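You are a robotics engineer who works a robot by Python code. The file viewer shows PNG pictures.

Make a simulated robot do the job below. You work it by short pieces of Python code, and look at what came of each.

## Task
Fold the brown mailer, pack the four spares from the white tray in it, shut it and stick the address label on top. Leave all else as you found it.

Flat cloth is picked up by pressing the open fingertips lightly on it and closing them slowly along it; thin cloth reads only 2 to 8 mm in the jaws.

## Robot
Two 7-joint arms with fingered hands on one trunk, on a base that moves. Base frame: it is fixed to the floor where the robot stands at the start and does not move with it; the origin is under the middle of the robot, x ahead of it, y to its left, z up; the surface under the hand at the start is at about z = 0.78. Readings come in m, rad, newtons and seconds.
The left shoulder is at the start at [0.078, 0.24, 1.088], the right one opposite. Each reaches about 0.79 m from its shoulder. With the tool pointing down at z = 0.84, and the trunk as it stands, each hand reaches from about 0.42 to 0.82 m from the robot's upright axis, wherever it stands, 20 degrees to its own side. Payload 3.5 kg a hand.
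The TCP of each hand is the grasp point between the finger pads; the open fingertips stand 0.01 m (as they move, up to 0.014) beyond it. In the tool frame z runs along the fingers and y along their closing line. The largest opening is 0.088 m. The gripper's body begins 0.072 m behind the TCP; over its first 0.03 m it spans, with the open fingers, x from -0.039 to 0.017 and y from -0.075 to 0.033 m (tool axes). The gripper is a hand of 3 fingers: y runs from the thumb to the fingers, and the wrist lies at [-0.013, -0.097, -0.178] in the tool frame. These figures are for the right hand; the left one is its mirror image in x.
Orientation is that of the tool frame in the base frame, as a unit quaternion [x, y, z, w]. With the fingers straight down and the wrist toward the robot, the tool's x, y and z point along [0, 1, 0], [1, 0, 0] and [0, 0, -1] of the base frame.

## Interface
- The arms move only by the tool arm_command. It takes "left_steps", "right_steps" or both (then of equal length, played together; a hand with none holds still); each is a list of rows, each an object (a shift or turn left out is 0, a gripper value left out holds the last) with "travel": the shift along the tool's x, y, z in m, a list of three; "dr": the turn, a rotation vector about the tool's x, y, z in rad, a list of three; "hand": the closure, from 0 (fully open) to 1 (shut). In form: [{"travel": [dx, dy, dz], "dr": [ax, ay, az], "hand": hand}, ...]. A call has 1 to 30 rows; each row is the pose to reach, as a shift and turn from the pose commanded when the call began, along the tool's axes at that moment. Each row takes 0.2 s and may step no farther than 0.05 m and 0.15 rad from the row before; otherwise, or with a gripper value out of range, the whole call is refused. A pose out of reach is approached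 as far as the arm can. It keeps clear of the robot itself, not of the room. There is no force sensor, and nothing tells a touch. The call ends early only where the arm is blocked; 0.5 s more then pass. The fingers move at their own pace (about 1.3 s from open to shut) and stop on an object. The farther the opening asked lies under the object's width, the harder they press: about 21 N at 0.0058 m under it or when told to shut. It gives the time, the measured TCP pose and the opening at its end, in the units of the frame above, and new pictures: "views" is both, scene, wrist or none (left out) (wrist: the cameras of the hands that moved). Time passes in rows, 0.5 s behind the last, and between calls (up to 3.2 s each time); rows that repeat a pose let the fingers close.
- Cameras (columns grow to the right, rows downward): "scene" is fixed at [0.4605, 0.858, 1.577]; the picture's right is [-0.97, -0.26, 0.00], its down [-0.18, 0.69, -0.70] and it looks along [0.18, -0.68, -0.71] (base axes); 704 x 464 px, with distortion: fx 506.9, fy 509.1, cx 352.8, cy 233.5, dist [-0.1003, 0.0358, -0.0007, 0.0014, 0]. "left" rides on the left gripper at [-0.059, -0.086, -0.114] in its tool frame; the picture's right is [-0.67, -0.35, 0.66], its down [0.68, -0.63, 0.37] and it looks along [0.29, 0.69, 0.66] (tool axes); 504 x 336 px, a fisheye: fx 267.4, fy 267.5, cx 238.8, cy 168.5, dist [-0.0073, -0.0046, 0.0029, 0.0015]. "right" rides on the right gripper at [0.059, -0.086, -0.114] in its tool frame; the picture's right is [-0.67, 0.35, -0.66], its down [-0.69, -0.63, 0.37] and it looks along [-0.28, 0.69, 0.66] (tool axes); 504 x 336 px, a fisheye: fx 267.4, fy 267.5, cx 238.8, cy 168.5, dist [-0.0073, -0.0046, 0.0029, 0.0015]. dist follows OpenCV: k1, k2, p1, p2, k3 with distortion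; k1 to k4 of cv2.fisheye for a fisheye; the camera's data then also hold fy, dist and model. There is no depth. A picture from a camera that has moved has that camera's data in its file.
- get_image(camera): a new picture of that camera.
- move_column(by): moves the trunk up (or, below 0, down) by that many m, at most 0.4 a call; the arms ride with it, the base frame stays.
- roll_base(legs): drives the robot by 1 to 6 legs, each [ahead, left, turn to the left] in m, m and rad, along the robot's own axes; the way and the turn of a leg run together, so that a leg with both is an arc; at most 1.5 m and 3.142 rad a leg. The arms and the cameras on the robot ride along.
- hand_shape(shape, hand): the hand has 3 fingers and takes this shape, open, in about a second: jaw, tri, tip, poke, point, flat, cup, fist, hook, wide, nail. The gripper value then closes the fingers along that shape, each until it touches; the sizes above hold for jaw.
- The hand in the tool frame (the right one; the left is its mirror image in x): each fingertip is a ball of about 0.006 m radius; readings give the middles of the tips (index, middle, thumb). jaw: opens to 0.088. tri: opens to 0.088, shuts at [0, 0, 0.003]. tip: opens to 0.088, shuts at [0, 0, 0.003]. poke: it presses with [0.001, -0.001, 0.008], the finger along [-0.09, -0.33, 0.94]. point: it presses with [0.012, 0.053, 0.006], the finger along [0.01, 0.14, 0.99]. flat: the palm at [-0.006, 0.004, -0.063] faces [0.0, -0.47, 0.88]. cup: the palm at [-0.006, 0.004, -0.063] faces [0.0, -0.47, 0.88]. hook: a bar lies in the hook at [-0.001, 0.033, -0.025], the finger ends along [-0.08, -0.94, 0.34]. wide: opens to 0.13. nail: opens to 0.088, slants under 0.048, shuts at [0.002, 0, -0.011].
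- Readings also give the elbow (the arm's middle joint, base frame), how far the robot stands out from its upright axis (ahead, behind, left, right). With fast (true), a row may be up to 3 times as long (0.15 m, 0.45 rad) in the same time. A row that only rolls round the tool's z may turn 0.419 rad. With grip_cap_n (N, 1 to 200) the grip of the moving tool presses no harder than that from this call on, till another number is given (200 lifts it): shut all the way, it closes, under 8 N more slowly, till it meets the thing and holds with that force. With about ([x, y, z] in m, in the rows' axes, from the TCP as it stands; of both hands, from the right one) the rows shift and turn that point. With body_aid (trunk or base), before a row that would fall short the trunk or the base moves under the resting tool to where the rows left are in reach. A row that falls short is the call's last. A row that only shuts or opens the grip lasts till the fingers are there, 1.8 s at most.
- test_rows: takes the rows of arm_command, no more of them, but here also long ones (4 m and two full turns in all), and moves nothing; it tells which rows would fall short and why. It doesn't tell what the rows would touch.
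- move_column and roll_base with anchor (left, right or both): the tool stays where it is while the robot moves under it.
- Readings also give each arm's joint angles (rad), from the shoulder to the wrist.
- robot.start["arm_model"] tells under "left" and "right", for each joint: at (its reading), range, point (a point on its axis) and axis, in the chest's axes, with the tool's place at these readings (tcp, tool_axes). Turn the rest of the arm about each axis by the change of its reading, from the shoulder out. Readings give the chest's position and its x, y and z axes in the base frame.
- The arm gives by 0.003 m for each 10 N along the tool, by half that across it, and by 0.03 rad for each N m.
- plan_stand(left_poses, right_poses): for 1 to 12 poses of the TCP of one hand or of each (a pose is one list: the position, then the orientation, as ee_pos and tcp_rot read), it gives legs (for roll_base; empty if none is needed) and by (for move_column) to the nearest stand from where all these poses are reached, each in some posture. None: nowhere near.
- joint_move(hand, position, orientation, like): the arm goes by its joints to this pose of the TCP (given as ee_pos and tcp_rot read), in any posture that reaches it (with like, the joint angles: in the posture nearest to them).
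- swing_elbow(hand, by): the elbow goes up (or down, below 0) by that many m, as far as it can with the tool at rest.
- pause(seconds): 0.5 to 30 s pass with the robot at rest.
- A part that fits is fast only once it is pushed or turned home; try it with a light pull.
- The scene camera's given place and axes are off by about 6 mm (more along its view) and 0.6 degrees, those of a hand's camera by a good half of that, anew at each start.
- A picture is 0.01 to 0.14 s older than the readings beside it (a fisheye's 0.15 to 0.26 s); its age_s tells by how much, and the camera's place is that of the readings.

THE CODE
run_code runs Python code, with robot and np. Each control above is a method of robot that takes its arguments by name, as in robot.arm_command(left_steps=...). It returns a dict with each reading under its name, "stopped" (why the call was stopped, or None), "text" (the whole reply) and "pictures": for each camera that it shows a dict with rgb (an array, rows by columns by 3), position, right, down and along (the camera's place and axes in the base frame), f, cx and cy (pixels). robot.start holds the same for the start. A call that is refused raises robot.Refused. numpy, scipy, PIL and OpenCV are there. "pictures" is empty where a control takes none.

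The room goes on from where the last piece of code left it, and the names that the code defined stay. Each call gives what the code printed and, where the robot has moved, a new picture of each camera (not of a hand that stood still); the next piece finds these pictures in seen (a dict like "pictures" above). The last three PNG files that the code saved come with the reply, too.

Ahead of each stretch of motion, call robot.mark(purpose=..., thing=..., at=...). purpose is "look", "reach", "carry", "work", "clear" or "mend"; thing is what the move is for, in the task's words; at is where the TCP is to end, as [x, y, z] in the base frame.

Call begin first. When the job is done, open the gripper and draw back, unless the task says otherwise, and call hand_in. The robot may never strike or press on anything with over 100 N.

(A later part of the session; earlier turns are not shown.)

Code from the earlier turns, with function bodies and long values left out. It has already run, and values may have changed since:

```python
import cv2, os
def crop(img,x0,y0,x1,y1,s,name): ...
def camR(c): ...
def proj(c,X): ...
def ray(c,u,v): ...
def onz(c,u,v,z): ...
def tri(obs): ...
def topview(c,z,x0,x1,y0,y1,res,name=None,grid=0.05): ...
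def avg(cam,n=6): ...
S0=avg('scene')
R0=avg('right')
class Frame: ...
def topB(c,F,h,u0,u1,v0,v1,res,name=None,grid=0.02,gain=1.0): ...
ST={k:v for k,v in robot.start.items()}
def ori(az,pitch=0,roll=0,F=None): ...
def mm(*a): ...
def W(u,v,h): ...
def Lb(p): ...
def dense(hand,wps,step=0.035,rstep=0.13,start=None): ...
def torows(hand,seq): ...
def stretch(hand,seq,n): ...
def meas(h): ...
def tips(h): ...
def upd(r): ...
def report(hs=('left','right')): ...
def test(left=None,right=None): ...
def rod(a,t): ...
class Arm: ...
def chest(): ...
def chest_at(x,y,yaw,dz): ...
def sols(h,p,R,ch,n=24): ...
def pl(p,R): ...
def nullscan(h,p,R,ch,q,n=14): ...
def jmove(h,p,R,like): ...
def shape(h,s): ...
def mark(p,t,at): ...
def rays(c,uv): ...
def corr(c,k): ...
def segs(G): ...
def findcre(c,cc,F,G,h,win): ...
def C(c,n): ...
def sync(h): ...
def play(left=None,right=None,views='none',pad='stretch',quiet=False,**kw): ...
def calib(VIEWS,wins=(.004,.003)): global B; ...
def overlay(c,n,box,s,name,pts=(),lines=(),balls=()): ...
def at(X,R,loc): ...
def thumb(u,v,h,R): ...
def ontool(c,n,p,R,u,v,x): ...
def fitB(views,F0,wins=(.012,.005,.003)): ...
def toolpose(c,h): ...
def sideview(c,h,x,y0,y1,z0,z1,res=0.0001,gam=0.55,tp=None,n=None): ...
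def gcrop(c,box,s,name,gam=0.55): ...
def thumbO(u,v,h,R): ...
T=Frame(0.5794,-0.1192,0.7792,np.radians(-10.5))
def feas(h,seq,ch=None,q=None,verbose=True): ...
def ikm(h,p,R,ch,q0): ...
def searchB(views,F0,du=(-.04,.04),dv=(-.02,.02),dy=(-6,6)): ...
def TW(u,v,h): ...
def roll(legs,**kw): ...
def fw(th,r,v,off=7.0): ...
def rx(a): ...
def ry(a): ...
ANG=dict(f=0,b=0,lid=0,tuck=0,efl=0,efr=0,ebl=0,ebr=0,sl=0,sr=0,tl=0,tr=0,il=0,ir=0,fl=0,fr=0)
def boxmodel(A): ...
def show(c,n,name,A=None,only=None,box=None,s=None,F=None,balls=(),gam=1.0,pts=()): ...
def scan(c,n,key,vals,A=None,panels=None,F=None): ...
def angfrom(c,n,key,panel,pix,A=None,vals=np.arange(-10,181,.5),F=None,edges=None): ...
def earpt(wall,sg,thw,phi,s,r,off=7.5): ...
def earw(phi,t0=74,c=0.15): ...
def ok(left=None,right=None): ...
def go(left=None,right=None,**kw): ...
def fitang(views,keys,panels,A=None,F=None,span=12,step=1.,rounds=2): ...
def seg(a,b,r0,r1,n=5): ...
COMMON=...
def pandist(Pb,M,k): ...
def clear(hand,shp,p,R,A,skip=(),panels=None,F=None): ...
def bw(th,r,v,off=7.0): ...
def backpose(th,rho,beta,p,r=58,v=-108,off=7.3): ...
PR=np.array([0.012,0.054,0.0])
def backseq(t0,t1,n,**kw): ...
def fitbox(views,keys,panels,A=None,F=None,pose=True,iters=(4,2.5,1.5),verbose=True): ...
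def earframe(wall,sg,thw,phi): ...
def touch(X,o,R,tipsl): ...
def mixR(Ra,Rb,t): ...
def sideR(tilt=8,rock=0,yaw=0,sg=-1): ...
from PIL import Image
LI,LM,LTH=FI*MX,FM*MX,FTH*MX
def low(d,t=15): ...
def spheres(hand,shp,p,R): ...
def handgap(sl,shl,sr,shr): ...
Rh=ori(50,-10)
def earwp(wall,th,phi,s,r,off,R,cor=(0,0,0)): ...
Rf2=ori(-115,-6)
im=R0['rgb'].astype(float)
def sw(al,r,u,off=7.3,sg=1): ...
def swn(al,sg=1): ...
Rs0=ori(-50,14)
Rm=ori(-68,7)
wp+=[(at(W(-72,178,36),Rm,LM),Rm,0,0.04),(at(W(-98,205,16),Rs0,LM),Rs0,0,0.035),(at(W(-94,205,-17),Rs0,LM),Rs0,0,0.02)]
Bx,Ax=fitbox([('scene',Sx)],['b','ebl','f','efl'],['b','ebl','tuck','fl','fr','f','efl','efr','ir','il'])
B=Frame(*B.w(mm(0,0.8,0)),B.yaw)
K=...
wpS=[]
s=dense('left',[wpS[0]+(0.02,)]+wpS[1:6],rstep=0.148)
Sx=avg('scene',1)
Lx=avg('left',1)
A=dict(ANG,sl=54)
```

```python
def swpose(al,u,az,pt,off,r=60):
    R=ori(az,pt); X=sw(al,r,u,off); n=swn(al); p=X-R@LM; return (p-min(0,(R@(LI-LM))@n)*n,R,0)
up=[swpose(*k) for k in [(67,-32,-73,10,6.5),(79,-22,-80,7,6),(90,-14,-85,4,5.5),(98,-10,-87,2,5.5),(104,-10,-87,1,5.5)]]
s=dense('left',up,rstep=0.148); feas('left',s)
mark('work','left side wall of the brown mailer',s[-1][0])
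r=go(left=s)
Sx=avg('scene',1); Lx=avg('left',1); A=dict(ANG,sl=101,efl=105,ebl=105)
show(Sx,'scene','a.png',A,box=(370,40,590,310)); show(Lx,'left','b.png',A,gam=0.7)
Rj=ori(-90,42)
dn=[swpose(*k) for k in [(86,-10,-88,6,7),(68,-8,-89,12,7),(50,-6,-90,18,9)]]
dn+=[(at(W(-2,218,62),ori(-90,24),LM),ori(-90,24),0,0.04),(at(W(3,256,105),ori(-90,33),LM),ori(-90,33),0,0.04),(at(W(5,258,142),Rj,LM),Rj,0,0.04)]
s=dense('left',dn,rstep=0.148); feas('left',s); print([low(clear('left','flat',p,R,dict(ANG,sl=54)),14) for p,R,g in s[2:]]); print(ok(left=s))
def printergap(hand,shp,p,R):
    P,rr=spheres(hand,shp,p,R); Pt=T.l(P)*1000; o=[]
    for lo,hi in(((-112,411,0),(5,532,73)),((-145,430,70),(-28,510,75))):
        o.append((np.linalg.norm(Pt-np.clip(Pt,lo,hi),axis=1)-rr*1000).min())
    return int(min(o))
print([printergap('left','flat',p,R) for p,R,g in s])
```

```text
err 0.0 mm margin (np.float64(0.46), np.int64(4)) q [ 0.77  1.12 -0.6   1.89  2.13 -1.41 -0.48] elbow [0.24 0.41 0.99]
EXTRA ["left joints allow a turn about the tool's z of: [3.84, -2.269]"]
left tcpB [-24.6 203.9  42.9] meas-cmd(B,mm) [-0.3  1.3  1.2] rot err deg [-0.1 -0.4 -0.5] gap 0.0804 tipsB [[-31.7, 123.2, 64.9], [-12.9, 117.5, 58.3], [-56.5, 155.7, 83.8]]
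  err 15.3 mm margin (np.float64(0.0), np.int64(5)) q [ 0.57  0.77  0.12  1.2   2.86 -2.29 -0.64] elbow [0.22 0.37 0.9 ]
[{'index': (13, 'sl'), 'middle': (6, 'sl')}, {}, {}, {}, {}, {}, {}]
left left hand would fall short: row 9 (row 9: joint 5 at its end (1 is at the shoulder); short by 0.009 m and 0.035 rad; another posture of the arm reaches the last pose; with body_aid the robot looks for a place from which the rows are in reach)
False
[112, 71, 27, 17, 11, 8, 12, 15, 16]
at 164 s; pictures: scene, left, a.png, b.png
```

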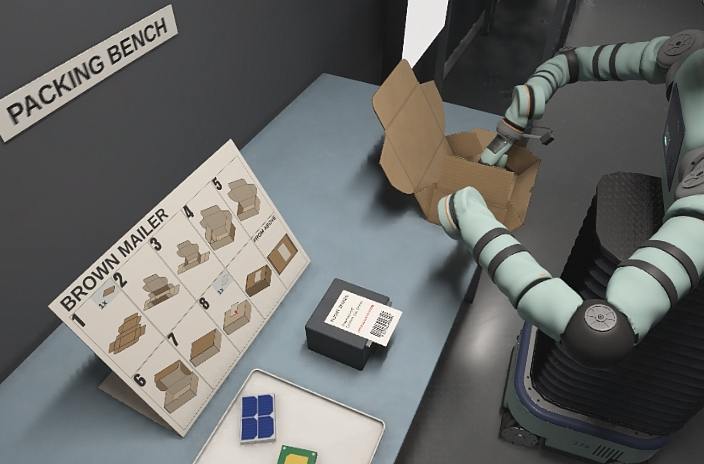

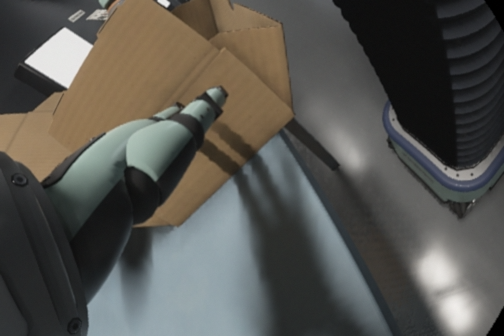

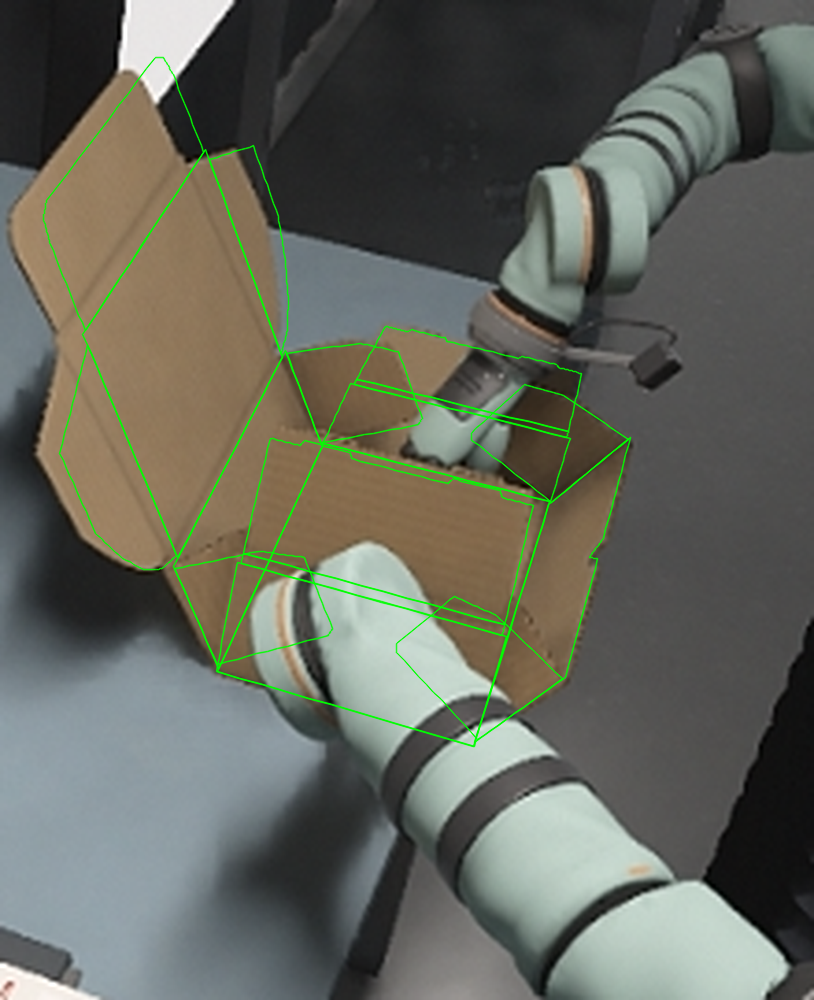

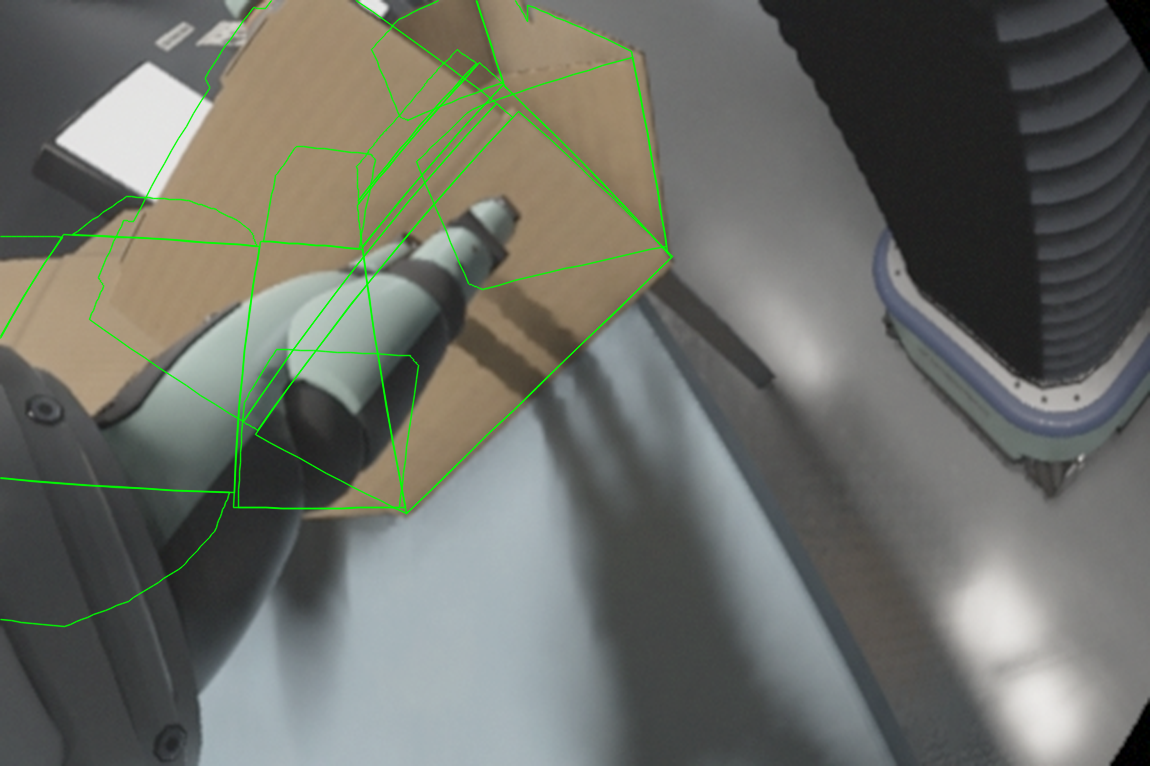

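```python
def jawmodel(span):
    """span: distance of the tip centres, m"""
    y=span/2; o=dict(COMMON); mid=0.022+0.55*y
    o['index']=seg((0.005,y,0.002),(0.007,mid,-0.033),0.0065,0.0075,3)+seg((0.007,mid,-0.033),(0.01,0.012,-0.06),0.0075,0.008,3)
    o['middle']=seg((-0.009,y,0.003),(-0.009,mid,-0.033),0.0065,0.0075,3)+seg((-0.009,mid,-0.033),(-0.0097,0.012,-0.06),0.0075,0.008,3)
    o['thumb']=seg((0,-y,0.002),(0.005,-0.018-0.6*y,-0.042),0.007,0.01,3)+seg((0.005,-0.018-0.6*y,-0.042),(0.01,-0.03,-0.085),0.01,0.014,3)
    return o
def inner(al,A_,B_,d,off,u=0,sg=1):
    """point off the outer face of the inner wall, d from its crease; and the normal"""
    a=np.radians(al); b=a+np.radians(A_); c=b+np.radians(B_); e=lambda t:np.array([np.cos(t),np.sin(t)]); n=np.array([np.sin(c),-np.cos(c)])
    P=np.array([123.5,1])+77*e(a)+7*e(b)+d*e(c)+off*n
    return W(u,sg*P[0],P[1]),B.R@np.array([0,sg*n[0],n[1]])
A90=dict(ANG,f=88,b=88,efl=90,ebl=90,efr=90,ebr=90)
q=np.array(ST['left_joint angles'])
for (al,A_,B_),d,az,pt,span in [((54,0,0),55,-65,36,100),((66,3,1),55,-68,36,100),((78,12,8),55,-72,36,100),((90,22,16),54,-78,36,100),((91,35,27),52,-84,35,100),((91,50,40),50,-88,33,77),((90,65,55),50,-90,15,63),((90,80,70),52,-90,4,46),((90,90,90),55,-90,0,22)]:
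    R=ori(az,pt); X,n=inner(al,A_,B_,d,7.3); p=X-R@np.array([0.002,span/2000,0.0025]); 
    print(al,A_+B_,Lb(X),'thumb',Lb(p+R@[0,-span/2000,0.002]),low(clear('left',jawmodel(span/1000),p,R,dict(A90,sl=al,tl=A_,il=B_))),'printer',printergap('left',jawmodel(span/1000),p,R))
    q=feas('left',[(p,R,0)]*4,q=q)
```

```text
54 0 [ -0.  211.1 109.2] thumb [-36.1 283.9  50.8] {'index': (-4, 'il'), 'middle': (1, 'il')} printer 97
  err 0.0 mm margin (np.float64(0.43), np.int64(5)) q [ 0.23  0.76  0.16  1.88  2.26 -1.41 -0.64] elbow [0.12 0.39 0.87]
66 4 [ -0.  183.  127.1] thumb [-32.3 257.5  68.7] {'index': (-2, 'il'), 'middle': (2, 'il')} printer 107
  err 0.0 mm margin (np.float64(0.59), np.int64(4)) q [ 0.3   0.68  0.17  1.92  2.22 -1.51 -0.51] elbow [0.14 0.37 0.86]
78 20 [ -0.  139.1 138.8] thumb [-27.  215.7  80.4] {'index': (-2, 'il'), 'middle': (2, 'il')} printer 119
  err 0.0 mm margin (np.float64(0.56), np.int64(4)) q [ 0.38  0.66  0.08  1.95  2.18 -1.49 -0.45] elbow [0.16 0.35 0.86]
90 38 [  0.   93.4 131.5] thumb [-18.8 172.4  73.2] {'index': (-1, 'il'), 'middle': (1, 'il')} printer 125
  err 0.0 mm margin (np.float64(0.6), np.int64(4)) q [ 0.47  0.6  -0.04  1.91  2.16 -1.51 -0.47] elbow [0.19 0.33 0.85]
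91 62 [  0.   75.  113.8] thumb [-10.6 156.6  56.8] {'index': (0, 'il'), 'middle': (0, 'il')} printer 119
  err 0.0 mm margin (np.float64(0.66), np.int64(5)) q [ 0.53  0.57 -0.1   1.81  2.2  -1.58 -0.53] elbow [0.21 0.32 0.85]
91 90 [-0.  66.6 88.8] thumb [ -4.3 131.3  47.3] {'index': (0, 'il'), 'middle': (0, 'il'), 'thumb': (1, 'sl')} printer 121
  err 0.0 mm margin (np.float64(0.66), np.int64(5)) q [ 0.58  0.55 -0.17  1.74  2.2  -1.62 -0.56] elbow [0.22 0.3  0.86]
90 120 [-0.  70.2 62.3] thumb [ -2.  131.2  46.5] {'index': (0, 'il'), 'middle': (0, 'il'), 'thumb': (0, 'sl')} printer 168
  err 0.0 mm margin (np.float64(0.72), np.int64(4)) q [ 0.75  0.71 -0.41  1.79  2.07 -1.58 -0.41] elbow [0.26 0.33 0.9 ]
90 150 [-0.  84.3 37.8] thumb [ -2.  130.2  35.1] {'palm': (9, 'tl'), 'index': (0, 'il'), 'middle': (0, 'il'), 'thumb': (-1, 'sl')} printer 191
  err 0.0 mm margin (np.float64(0.71), np.int64(4)) q [ 0.86  0.8  -0.6   1.81  1.98 -1.53 -0.32] elbow [0.28 0.34 0.93]
90 180 [  0.  109.2  23. ] thumb [ -2.  131.2  23.5] {'palm': (-6, 'il'), 'index': (0, 'il'), 'middle': (0, 'il'), 'thumb': (0, 'sl')} printer 187
  err 0.0 mm margin (np.float64(0.71), np.int64(4)) q [ 0.89  0.85 -0.69  1.8   1.96 -1.5  -0.33] elbow [0.28 0.34 0.95]
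at 164 s; pictures: none, as the robot has not moved
```

```python
Rj=ori(-65,36); JF=np.array([0.002,0.05,0.0025])
dn=[swpose(*k) for k in [(86,-12,-83,6,7),(68,-14,-78,12,7),(50,-16,-73,18,9)]]
dn+=[(at(W(-16,222,62),ori(-69,24),LM),ori(-69,24),0,0.04),(at(W(-12,256,105),ori(-66,31),LM),ori(-66,31),0,0.04),(at(W(-12,264,100),Rj,JF),Rj,0,0.04)]
s=dense('left',dn,rstep=0.148); feas('left',s); print([low(clear('left','flat',p,R,dict(ANG,sl=54)),14) for p,R,g in s[2:]],[printergap('left','flat',p,R) for p,R,g in s])
mark('clear','left side wall of the brown mailer',s[-1][0])
r=go(left=s)
Rs=sideR()
R2=ori(70,-8)
sr=dense('right',[(at(W(5,-10,30),Rh,PR),Rh,0,0.015),(at(W(12,-30,100),ori(48,-4),PR),ori(48,-4),0,0.04),(W(8,-108,135),Rs,0,0.04)],rstep=0.148)
feas('right',sr); print(len(sr),[low(clear('right','point',p,R,dict(ANG,sl=54,b=58)),14) for p,R,g in sr[1:]],ok(right=sr))
Sx=avg('scene',2); Lx=avg('left',1)
Bx,Ax=fitbox([('scene',Sx)],['b','ebl','f','efl','sl'],['b','ebl','tuck','fl','fr','f','efl','efr','ir','il'],A=dict(ANG,sl=54,b=58))
show(Sx,'scene','a.png',Ax,F=Bx,box=(360,40,590,310)); show(Lx,'left','b.png',Ax,F=Bx,gam=0.7)
```

```text
err 0.0 mm margin (np.float64(0.47), np.int64(5)) q [ 0.2   0.73  0.3   1.77  2.39 -1.61 -0.66] elbow [0.11 0.39 0.87]
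[{'index': (8, 'sl'), 'middle': (6, 'sl')}, {}, {}, {}, {}, {}] [119, 96, 84, 85, 82, 85, 91, 88]
EXTRA ["left joints allow a turn about the tool's z of: [1.047, -1.222]"]
left tcpB [-31.5 301.2  74.3] meas-cmd(B,mm) [0.  0.1 1.7] rot err deg [-0.   0.  -0.2] gap 0.0804 tipsB [[-18.6, 248.5, 138.3], [2.9, 247.2, 143.2], [-55.8, 273.7, 134.8]]
  err 0.0 mm margin (np.float64(0.3), np.int64(4)) q [ 0.31  0.94 -0.4   2.17  1.25 -0.31  1.29] elbow [ 0.06 -0.53  0.9 ]
16 [{}, {}, {}, {}, {}, {}, {}, {}, {}, {}, {}, {}, {}, {}, {}] True
fitbox shift [1.  1.7] yaw -8.49 {'b': 58.9, 'ebl': 88.4, 'f': 58.1, 'efl': 89.2, 'sl': 50.0} 0.075
at 167 s; pictures: scene, left, a.png, b.png
```

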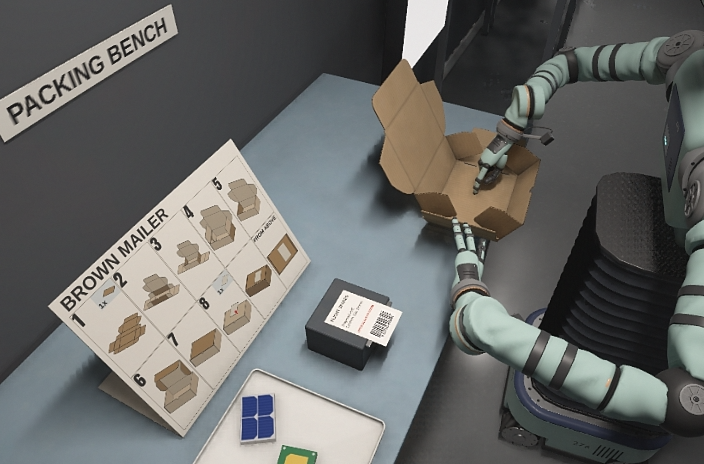

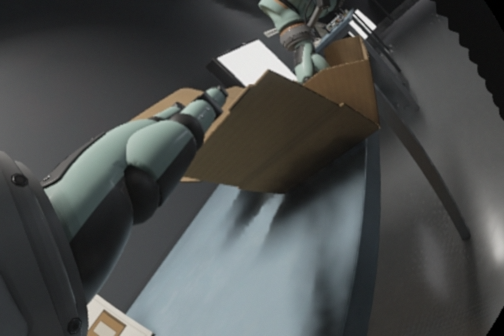

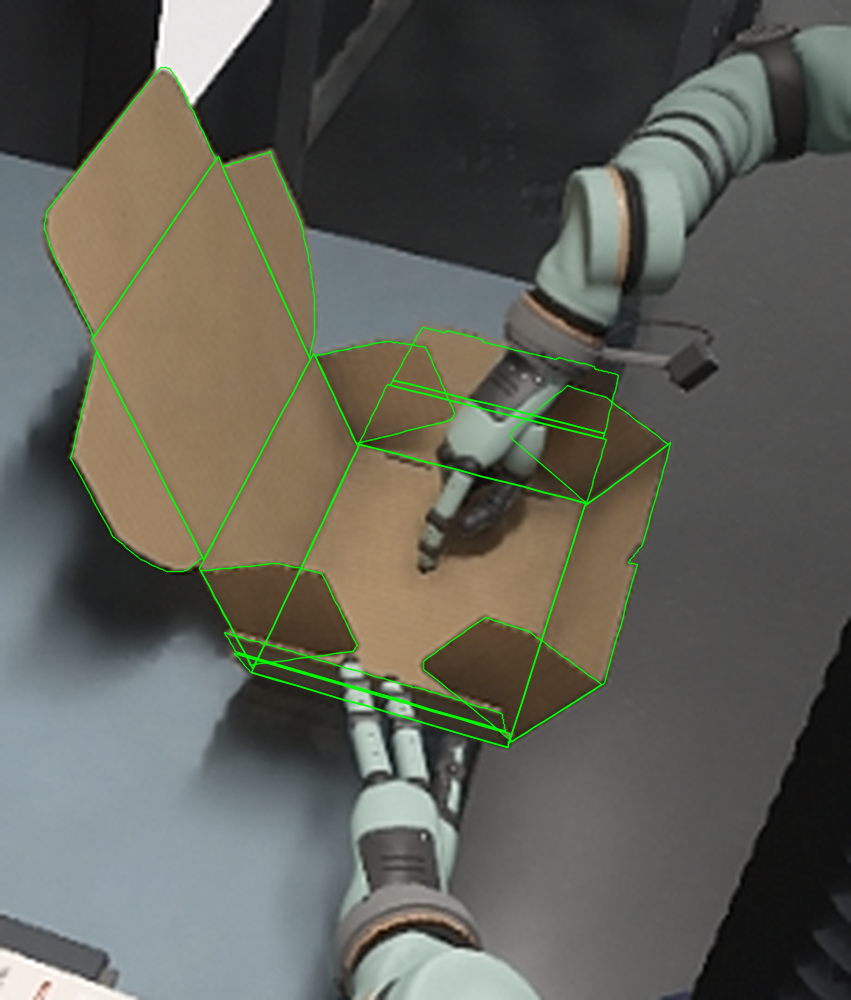

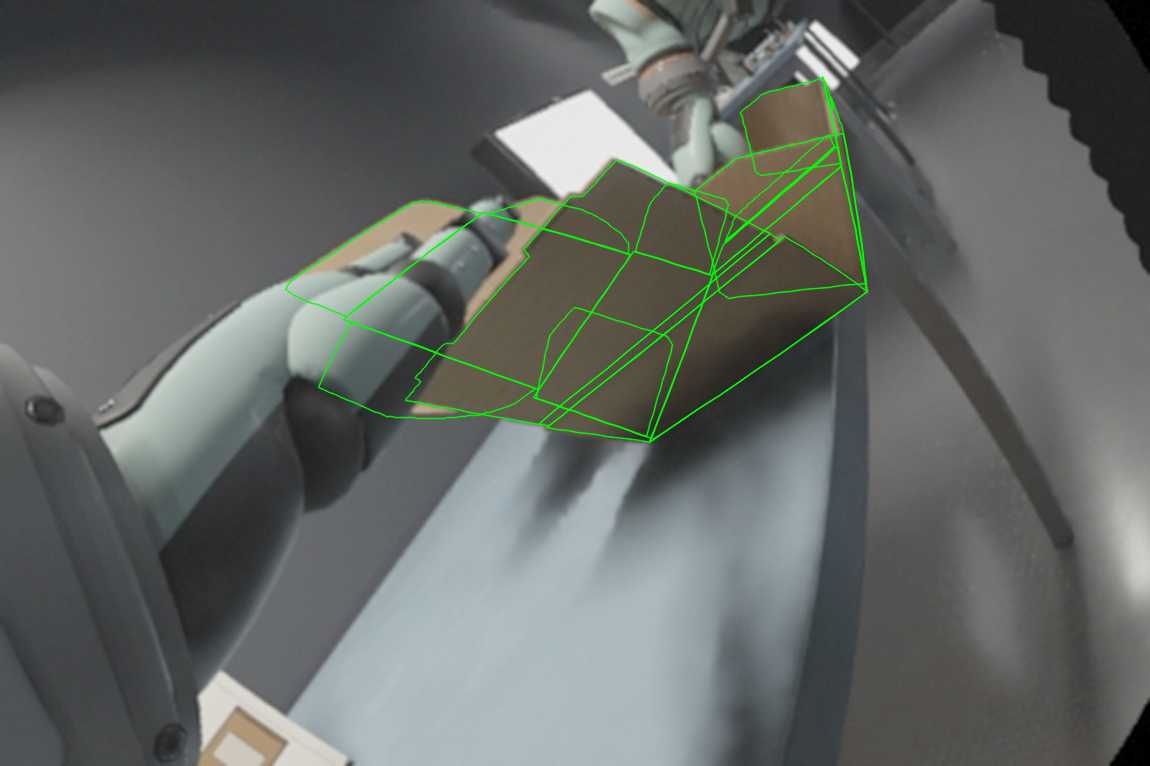

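```python
B=Bx; ANG.update(b=59,f=58,sl=50,ebl=88,efl=89)
sr=dense('right',[(at(W(5,-10,30),Rh,PR),Rh,0,0.015),(at(W(12,-30,100),ori(48,-4),PR),ori(48,-4),0,0.04),(W(10,-108,128),sideR(),0,0.04)],rstep=0.148)
print([low(clear('right','point',p,R,ANG),20) for p,R,g in sr[2:]])
mark('reach','right ears of the brown mailer',W(10,-106,100))
r=go(right=sr)
shape('right','wide'); shape('left','jaw')
Sx=avg('scene',2); Rx=avg('right',2); print(ST['right_fingertips'],ST['right_joint angles'])
Bx,Ax=fitbox([('scene',Sx),('right',Rx)],['b','ebr','f','efr'],['b','ebr','tuck','fl','fr','f','efl','efr','base','il'])
show(Sx,'scene','a.png',Ax,F=Bx,box=(360,40,590,310)); show(Rx,'right','b.png',Ax,F=Bx,gam=0.7)
```

```text
[{}, {}, {}, {}, {}, {}, {}, {}, {}, {}, {}, {}, {}, {}, {}]
EXTRA ["right joints allow a turn about the tool's z of: [2.269, 0.0]"]
right tcpB [   8.4 -107.4  129.3] meas-cmd(B,mm) [-1.6  0.6  1.3] rot err deg [-0.  -0.3 -0. ] gap 0.0003 tipsB [[60.2, -105.3, 141.7], [2.1, -157.7, 127.9], [34.9, -128.1, 146.7]]
right wide [[0.0046, 0.0701, -0.0123], [-0.0087, 0.065, -0.0086], [0.0016, -0.0671, -0.0092]] 0.1078 None
left jaw [[-0.0052, 0.0522, 0.001], [0.0082, 0.0516, 0.0031], [-0.01, -0.0431, 0.0023]] 0.082 None
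[[0.0046, 0.0701, -0.0123], [-0.0088, 0.0712, -0.0107], [0.0014, -0.0722, -0.013]] [0.251, 0.799, -0.291, 2.173, 1.347, -0.457, 1.175]
fitbox shift [-0.4  0.3] yaw -8.24 {'b': 59.1, 'ebr': 84.3, 'f': 59.1, 'efr': 88.0} 0.122
at 173 s; pictures: scene, right, left, a.png, b.png
```

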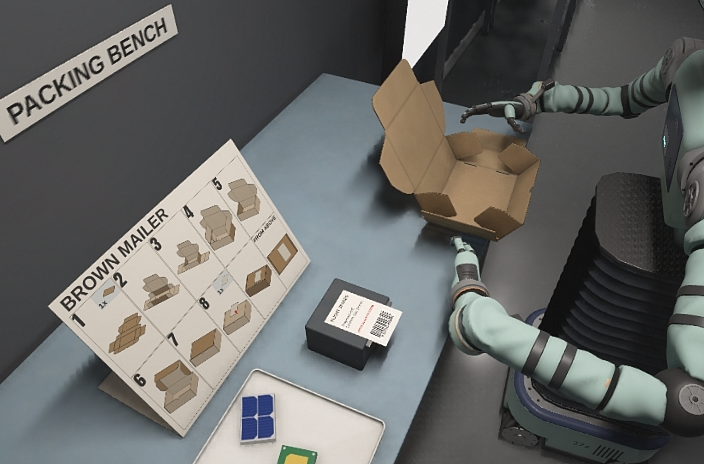

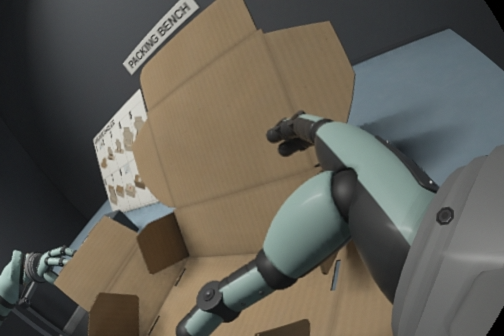

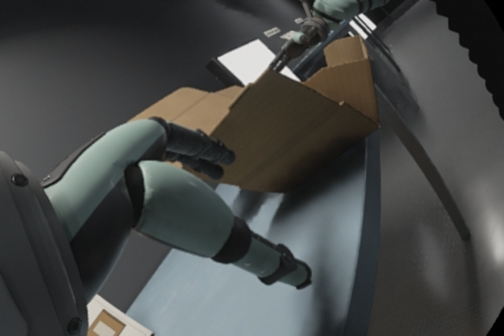

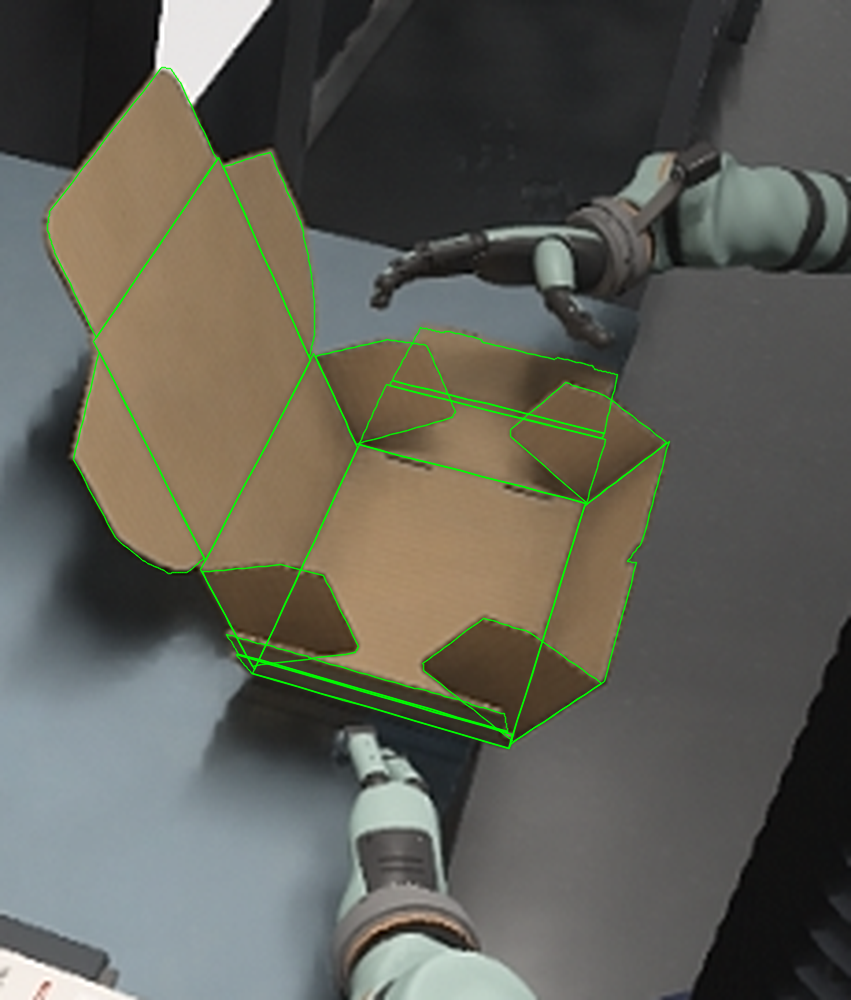

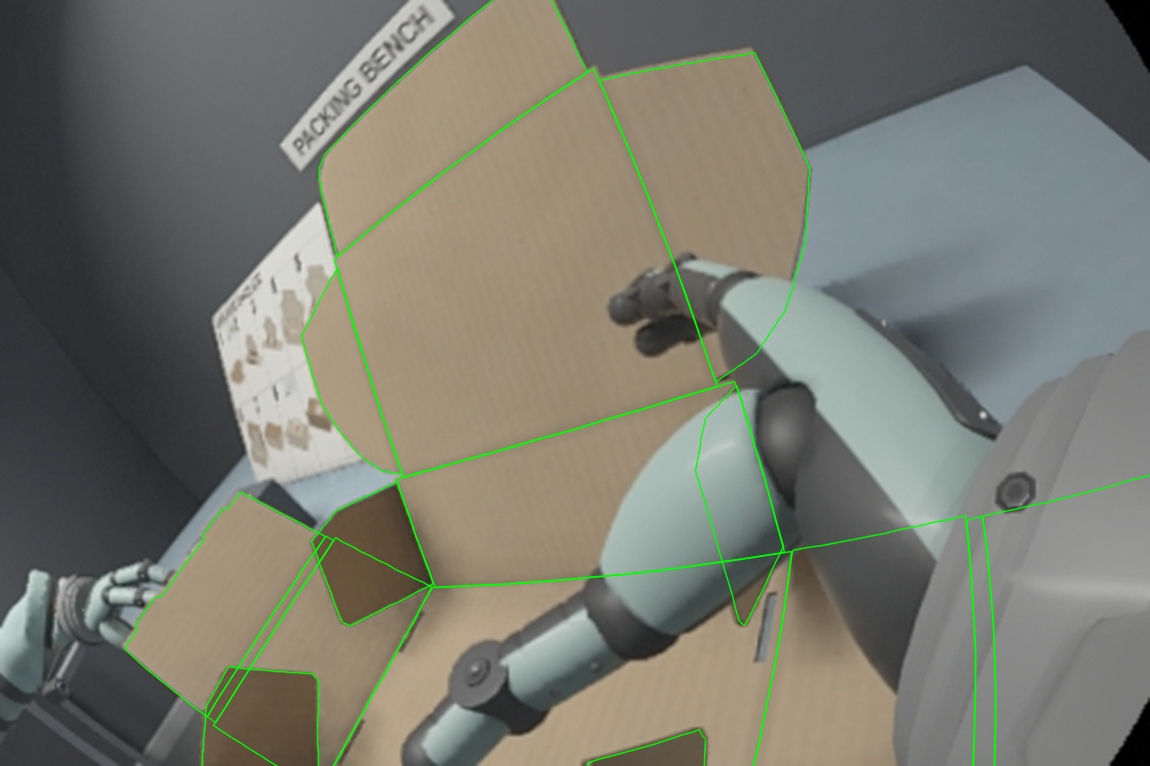

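```python
B=Bx; ANG.update(b=59,f=59,efr=89,ebr=86)
Sx=avg('scene',6); Rx=avg('right',3)
def toolview(c,hand,x,y0=-0.11,y1=0.11,z0=-0.15,z1=0.03,res=0.0004,gam=0.7):
    p,R=meas(hand); ys=np.arange(y0,y1,res); zs=np.arange(z0,z1,res); Z,Y=np.meshgrid(zs,ys,indexing='ij')
    uv=proj(c,p+np.stack([0*Y+x,Y,Z],-1)@R.T).astype(np.float32)
    im=cv2.remap(np.ascontiguousarray(c['rgb']).astype(np.uint8),uv[...,0],uv[...,1],cv2.INTER_CUBIC); im=np.ascontiguousarray((255*(im/255.)**gam).astype(np.uint8))
    for z in np.arange(-0.14,z1,0.02):
        cv2.putText(im,'%d'%round(z*1000),(0,int((z-z0)/res)+4),0,0.4,(255,255,0),1)
        for y in np.arange(-0.1,y1,0.02): cv2.drawMarker(im,(int((y-y0)/res),int((z-z0)/res)),(255,0,0),cv2.MARKER_CROSS,5,1)
    for y in np.arange(-0.1,y1,0.02): cv2.putText(im,'%d'%round(y*1000),(int((y-y0)/res)-12,12),0,0.35,(255,255,0),1)
    for t in ST[hand+'_fingertips']: cv2.circle(im,(int((t[1]-y0)/res),int((t[2]-z0)/res)),15,(0,255,0),1)
    return im
Image.fromarray(np.hstack([toolview(C(Sx,'scene'),'right',0.003),toolview(C(Rx,'right'),'right',0.003)])).save('a.png')
```

```text
at 173 s; pictures: a.png
```

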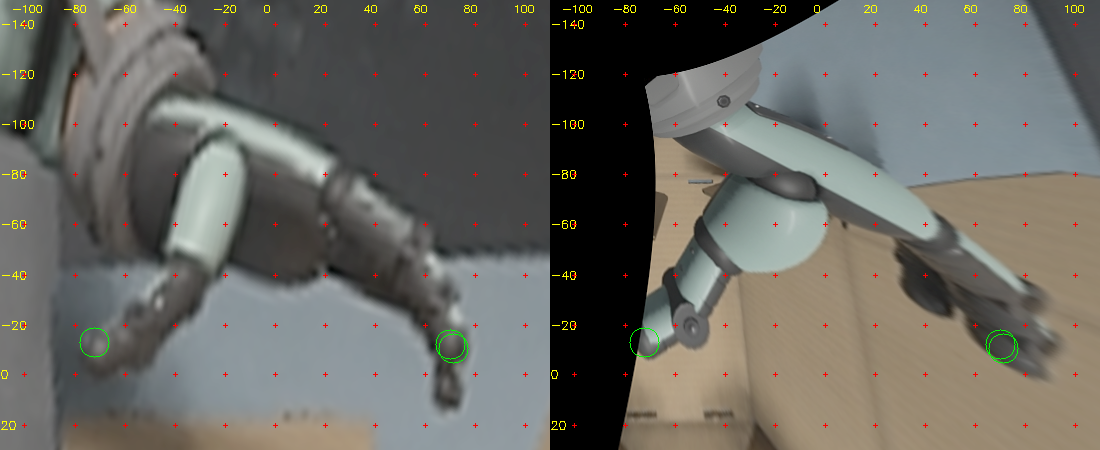

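```python
def rtop(s): return 76-4*s/51 if s<=51 else 72-12*(s-51)/23
def edgept(wall,th,s,rad,phi=None,sg=-1):
    """centre of a finger of radius rad lying across the ear's top edge"""
    phi=phi or ANG[('ef' if wall<0 else 'eb')+('r' if sg<0 else 'l')]
    return earpt(wall,sg,th,phi,s,rtop(s)+rad,0)
TH=np.array([0.002,-0.046,-0.013]); MF=np.array([-0.009,0.052,-0.013])
q=np.array(ST['right_joint angles'])
for nm,wall,th,s,rock,loc,rad in[('t0',-1,59,36,-9,TH,12),('t1',-1,80,46,-13,TH,8),('f0',1,59,37,0,MF,10),('f1',1,90,47,1,MF,6.5),('both',1,90,47,-6,MF,6.5)]:
    R=sideR(8,rock); p=at(edgept(wall,th,s,rad),R,loc); print(nm,'tcp',Lb(p),'thumb',Lb(p+R@TH),'finger',Lb(p+R@MF)); q=feas('right',[(p,R,0)]*5,q=q)
    print(ok(right=dense('right',[(p,R,0)])))
```

```text
t0 tcp [ -46.1 -108.    96. ] thumb [ -92.1 -120.6   92.5] finger [   6.4 -122.2   97.1]
  err 0.0 mm margin (np.float64(0.29), np.int64(4)) q [ 0.19  1.02 -0.58  2.22  1.33  0.07  0.77] elbow [ 0.03 -0.54  0.91]
True
t1 tcp [  -2.1 -108.2   94.8] thumb [ -47.8 -120.8   88.2] finger [  50.2 -122.3   99.6]
  err 0.0 mm margin (np.float64(0.44), np.int64(4)) q [ 0.44  1.09 -0.79  2.07  1.16  0.27  0.91] elbow [ 0.08 -0.55  0.94]
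True
f0 tcp [  38.3 -108.5   98.3] thumb [  -7.7 -121.1  102.1] finger [  90.3 -122.6   91.2]
  err 0.0 mm margin (np.float64(0.51), np.int64(4)) q [ 0.52  1.07 -0.72  2.    1.32  0.01  1.14] elbow [ 0.1  -0.55  0.94]
True
f1 tcp [ -19.7 -109.2   87.8] thumb [ -65.6 -121.7   92.4] finger [  32.2 -123.3   79.8]
  err 0.0 mm margin (np.float64(0.35), np.int64(4)) q [ 0.22  0.94 -0.49  2.16  1.26 -0.18  1.12] elbow [ 0.03 -0.53  0.9 ]
True
both tcp [ -20.2 -109.2   81.4] thumb [ -66.4 -121.7   80.4] finger [  32.2 -123.3   79.8]
  err 0.0 mm margin (np.float64(0.39), np.int64(4)) q [ 0.3   1.04 -0.66  2.12  1.19  0.1   0.98] elbow [ 0.05 -0.54  0.92]
True
at 173 s; pictures: scene
```

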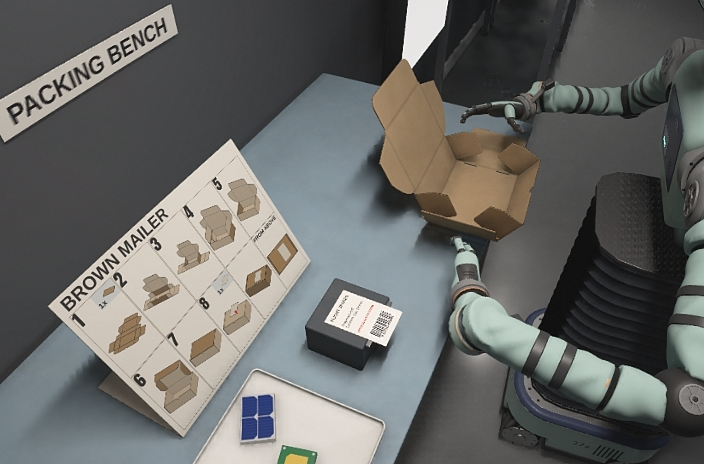

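```python
R=sideR(8,-9); p=at(edgept(-1,59,36,14),R,TH)
s=dense('right',[(p+[0,0,0.012],R,0.27,0.022),(p,R,0.27,0.012)])
mark('reach','front right ear of the brown mailer',p)
r=go(right=s); print(ST['right_fingertips'],ST['right_joint angles'])
Sx=avg('scene',4); Rx=avg('right',2)
Image.fromarray(np.hstack([toolview(C(Sx,'scene'),'right',0.003),toolview(C(Rx,'right'),'right',0.003)])).save('a.png')
show(Sx,'scene','c.png',ANG,box=(430,80,570,200)); show(Rx,'right','b.png',ANG,gam=0.7)
```

```text
EXTRA ["right joints allow a turn about the tool's z of: [0.0, 0.0]"]
right tcpB [ -49.3 -106.2   97.9] meas-cmd(B,mm) [-2.2  1.9  0.2] rot err deg [-0.2  0.1 -0.2] gap 0.0982 tipsB [[0.3, -106.0, 110.0], [4.2, -106.6, 97.2], [-101.4, -106.7, 89.3]]
[[0.0043, 0.0509, -0.0004], [-0.0089, 0.0528, 0.001], [-0.0005, -0.0528, -0.0006]] [0.08, 0.866, -0.41, 2.238, 1.59, -0.148, 0.539]
at 174 s; pictures: scene, right, a.png, c.png, b.png
```

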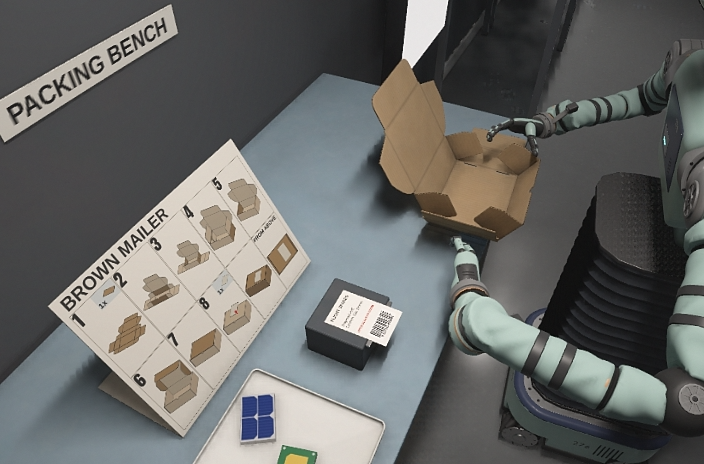

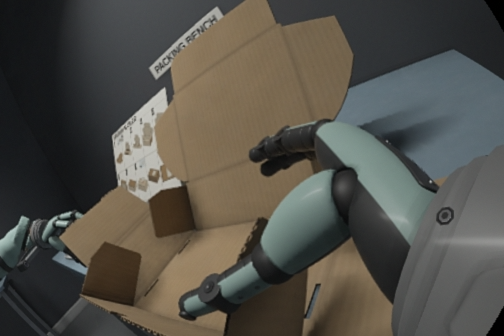

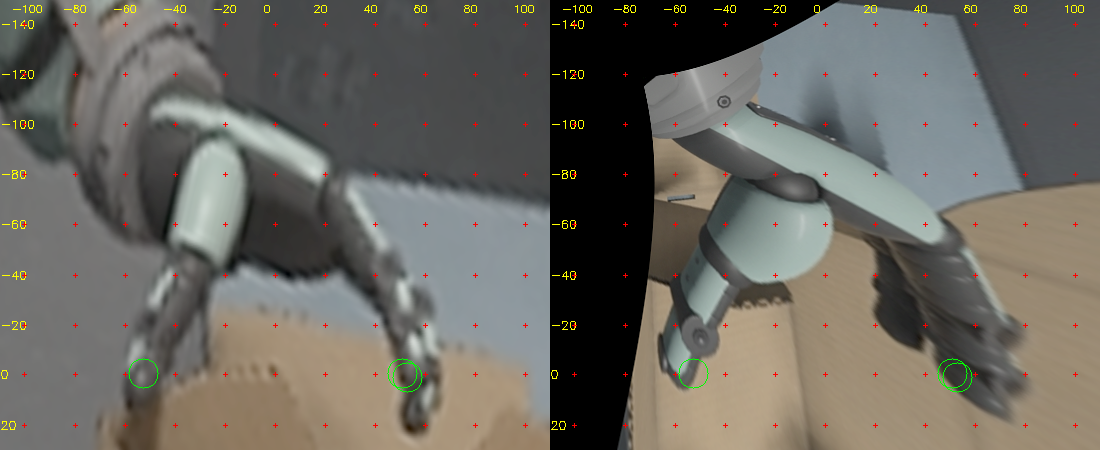

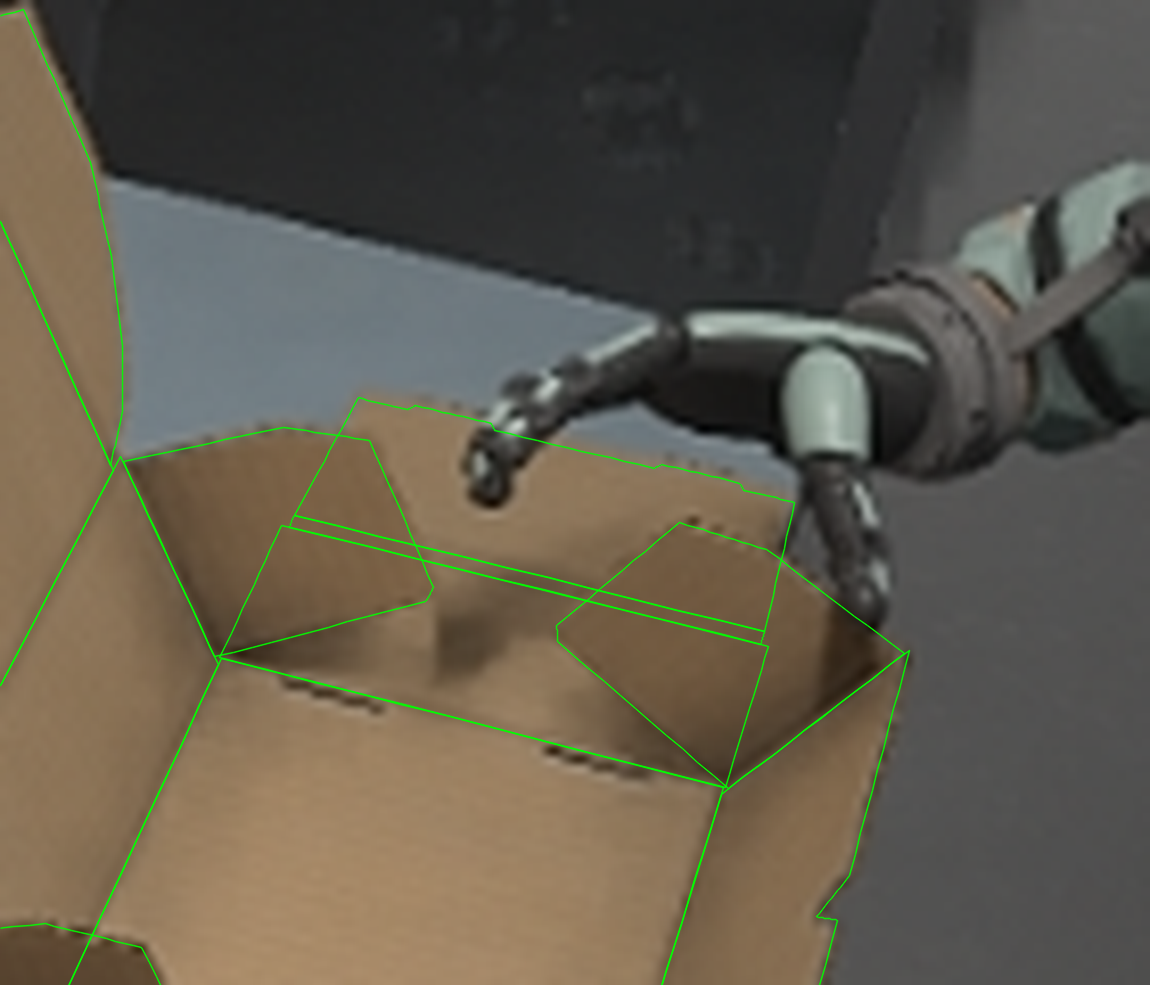

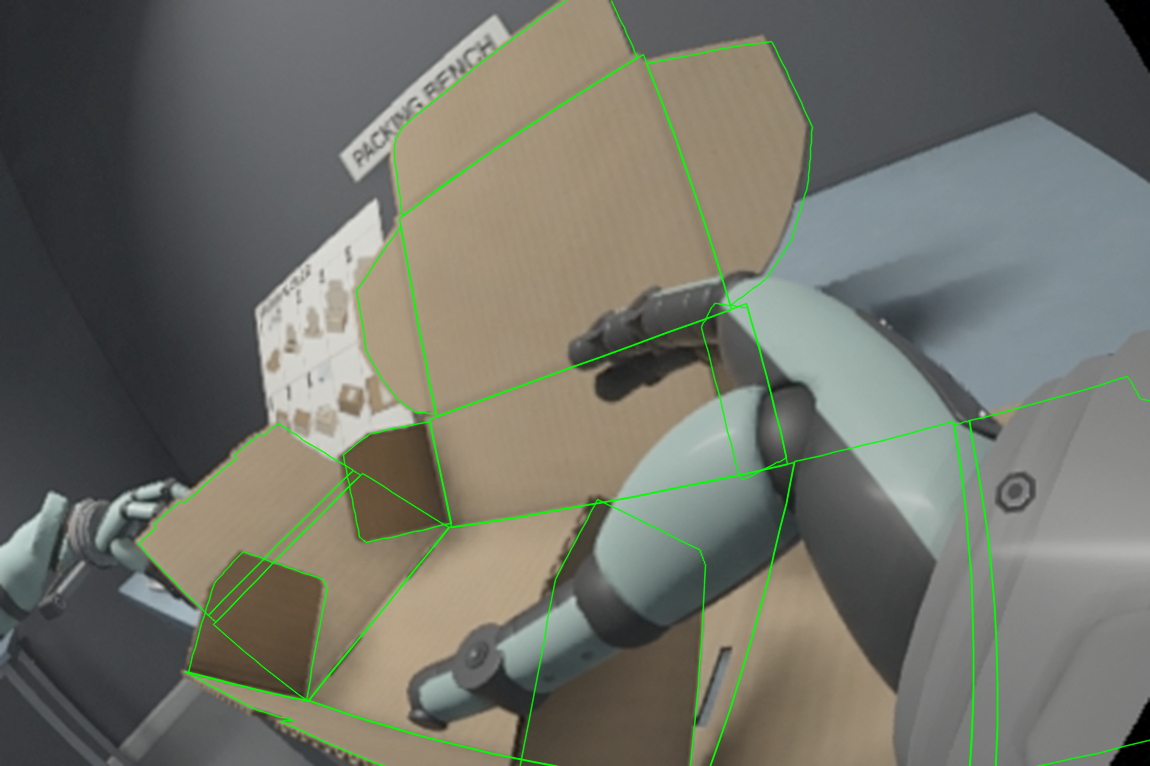

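```python
TH=np.array([0.001,-0.048,-0.013]); MF=np.array([-0.009,0.055,-0.013])
cor=B.R@mm(1.5,-1,0)
wp=[]
for th,s_,rock in[(59,39,-9),(64,41,-10),(70,43,-11),(76,45,-12),(82,47,-13.5)]:
    R=sideR(8,rock); wp.append((at(edgept(-1,th,s_,7.3),R,TH)+cor,R,0.27))
s=dense('right',wp); print([Lb(p+R@MF) for p,R,g in s])
mark('work','front wall of the brown mailer, by its right ear',s[-1][0])
r=go(right=s); print(ST['right_fingertips'])
Sx=avg('scene',3); Rx=avg('right',2)
Bx,Ax=fitbox([('scene',Sx)],['b','f','efr'],['b','ebl','tuck','fl','fr','f','efl','efr','base','il'],A=dict(ANG,f=80))
show(Sx,'scene','c.png',Ax,F=Bx,box=(360,40,590,270)); show(Rx,'right','b.png',Ax,F=Bx,gam=0.7)
```

```text
[array([  17.8, -123.1,   96.2]), array([  27.3, -123.1,   99.1]), array([  38.5, -123.1,  100.7]), array([  49.6, -123.2,  101. ]), array([  60.3, -123.2,  100.8])]
EXTRA ["right joints allow a turn about the tool's z of: [0.0, -1.571]"]
right tcpB [   2.3 -109.6   95.5] meas-cmd(B,mm) [-2.9 -0.5  0.6] rot err deg [-0.1  0.3 -0.1] gap 0.0972 tipsB [[52.9, -107.6, 112.4], [55.7, -109.9, 98.9], [-49.7, -110.9, 83.6]]
[[0.0051, 0.0531, 0.0013], [-0.0089, 0.0528, 0.001], [0.0001, -0.0533, -0.0014]]
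fitbox shift [-0.7  1. ] yaw -8.48 {'b': 58.6, 'f': 84.8, 'efr': 84.0} 0.075
at 176 s; pictures: scene, right, c.png, b.png
```

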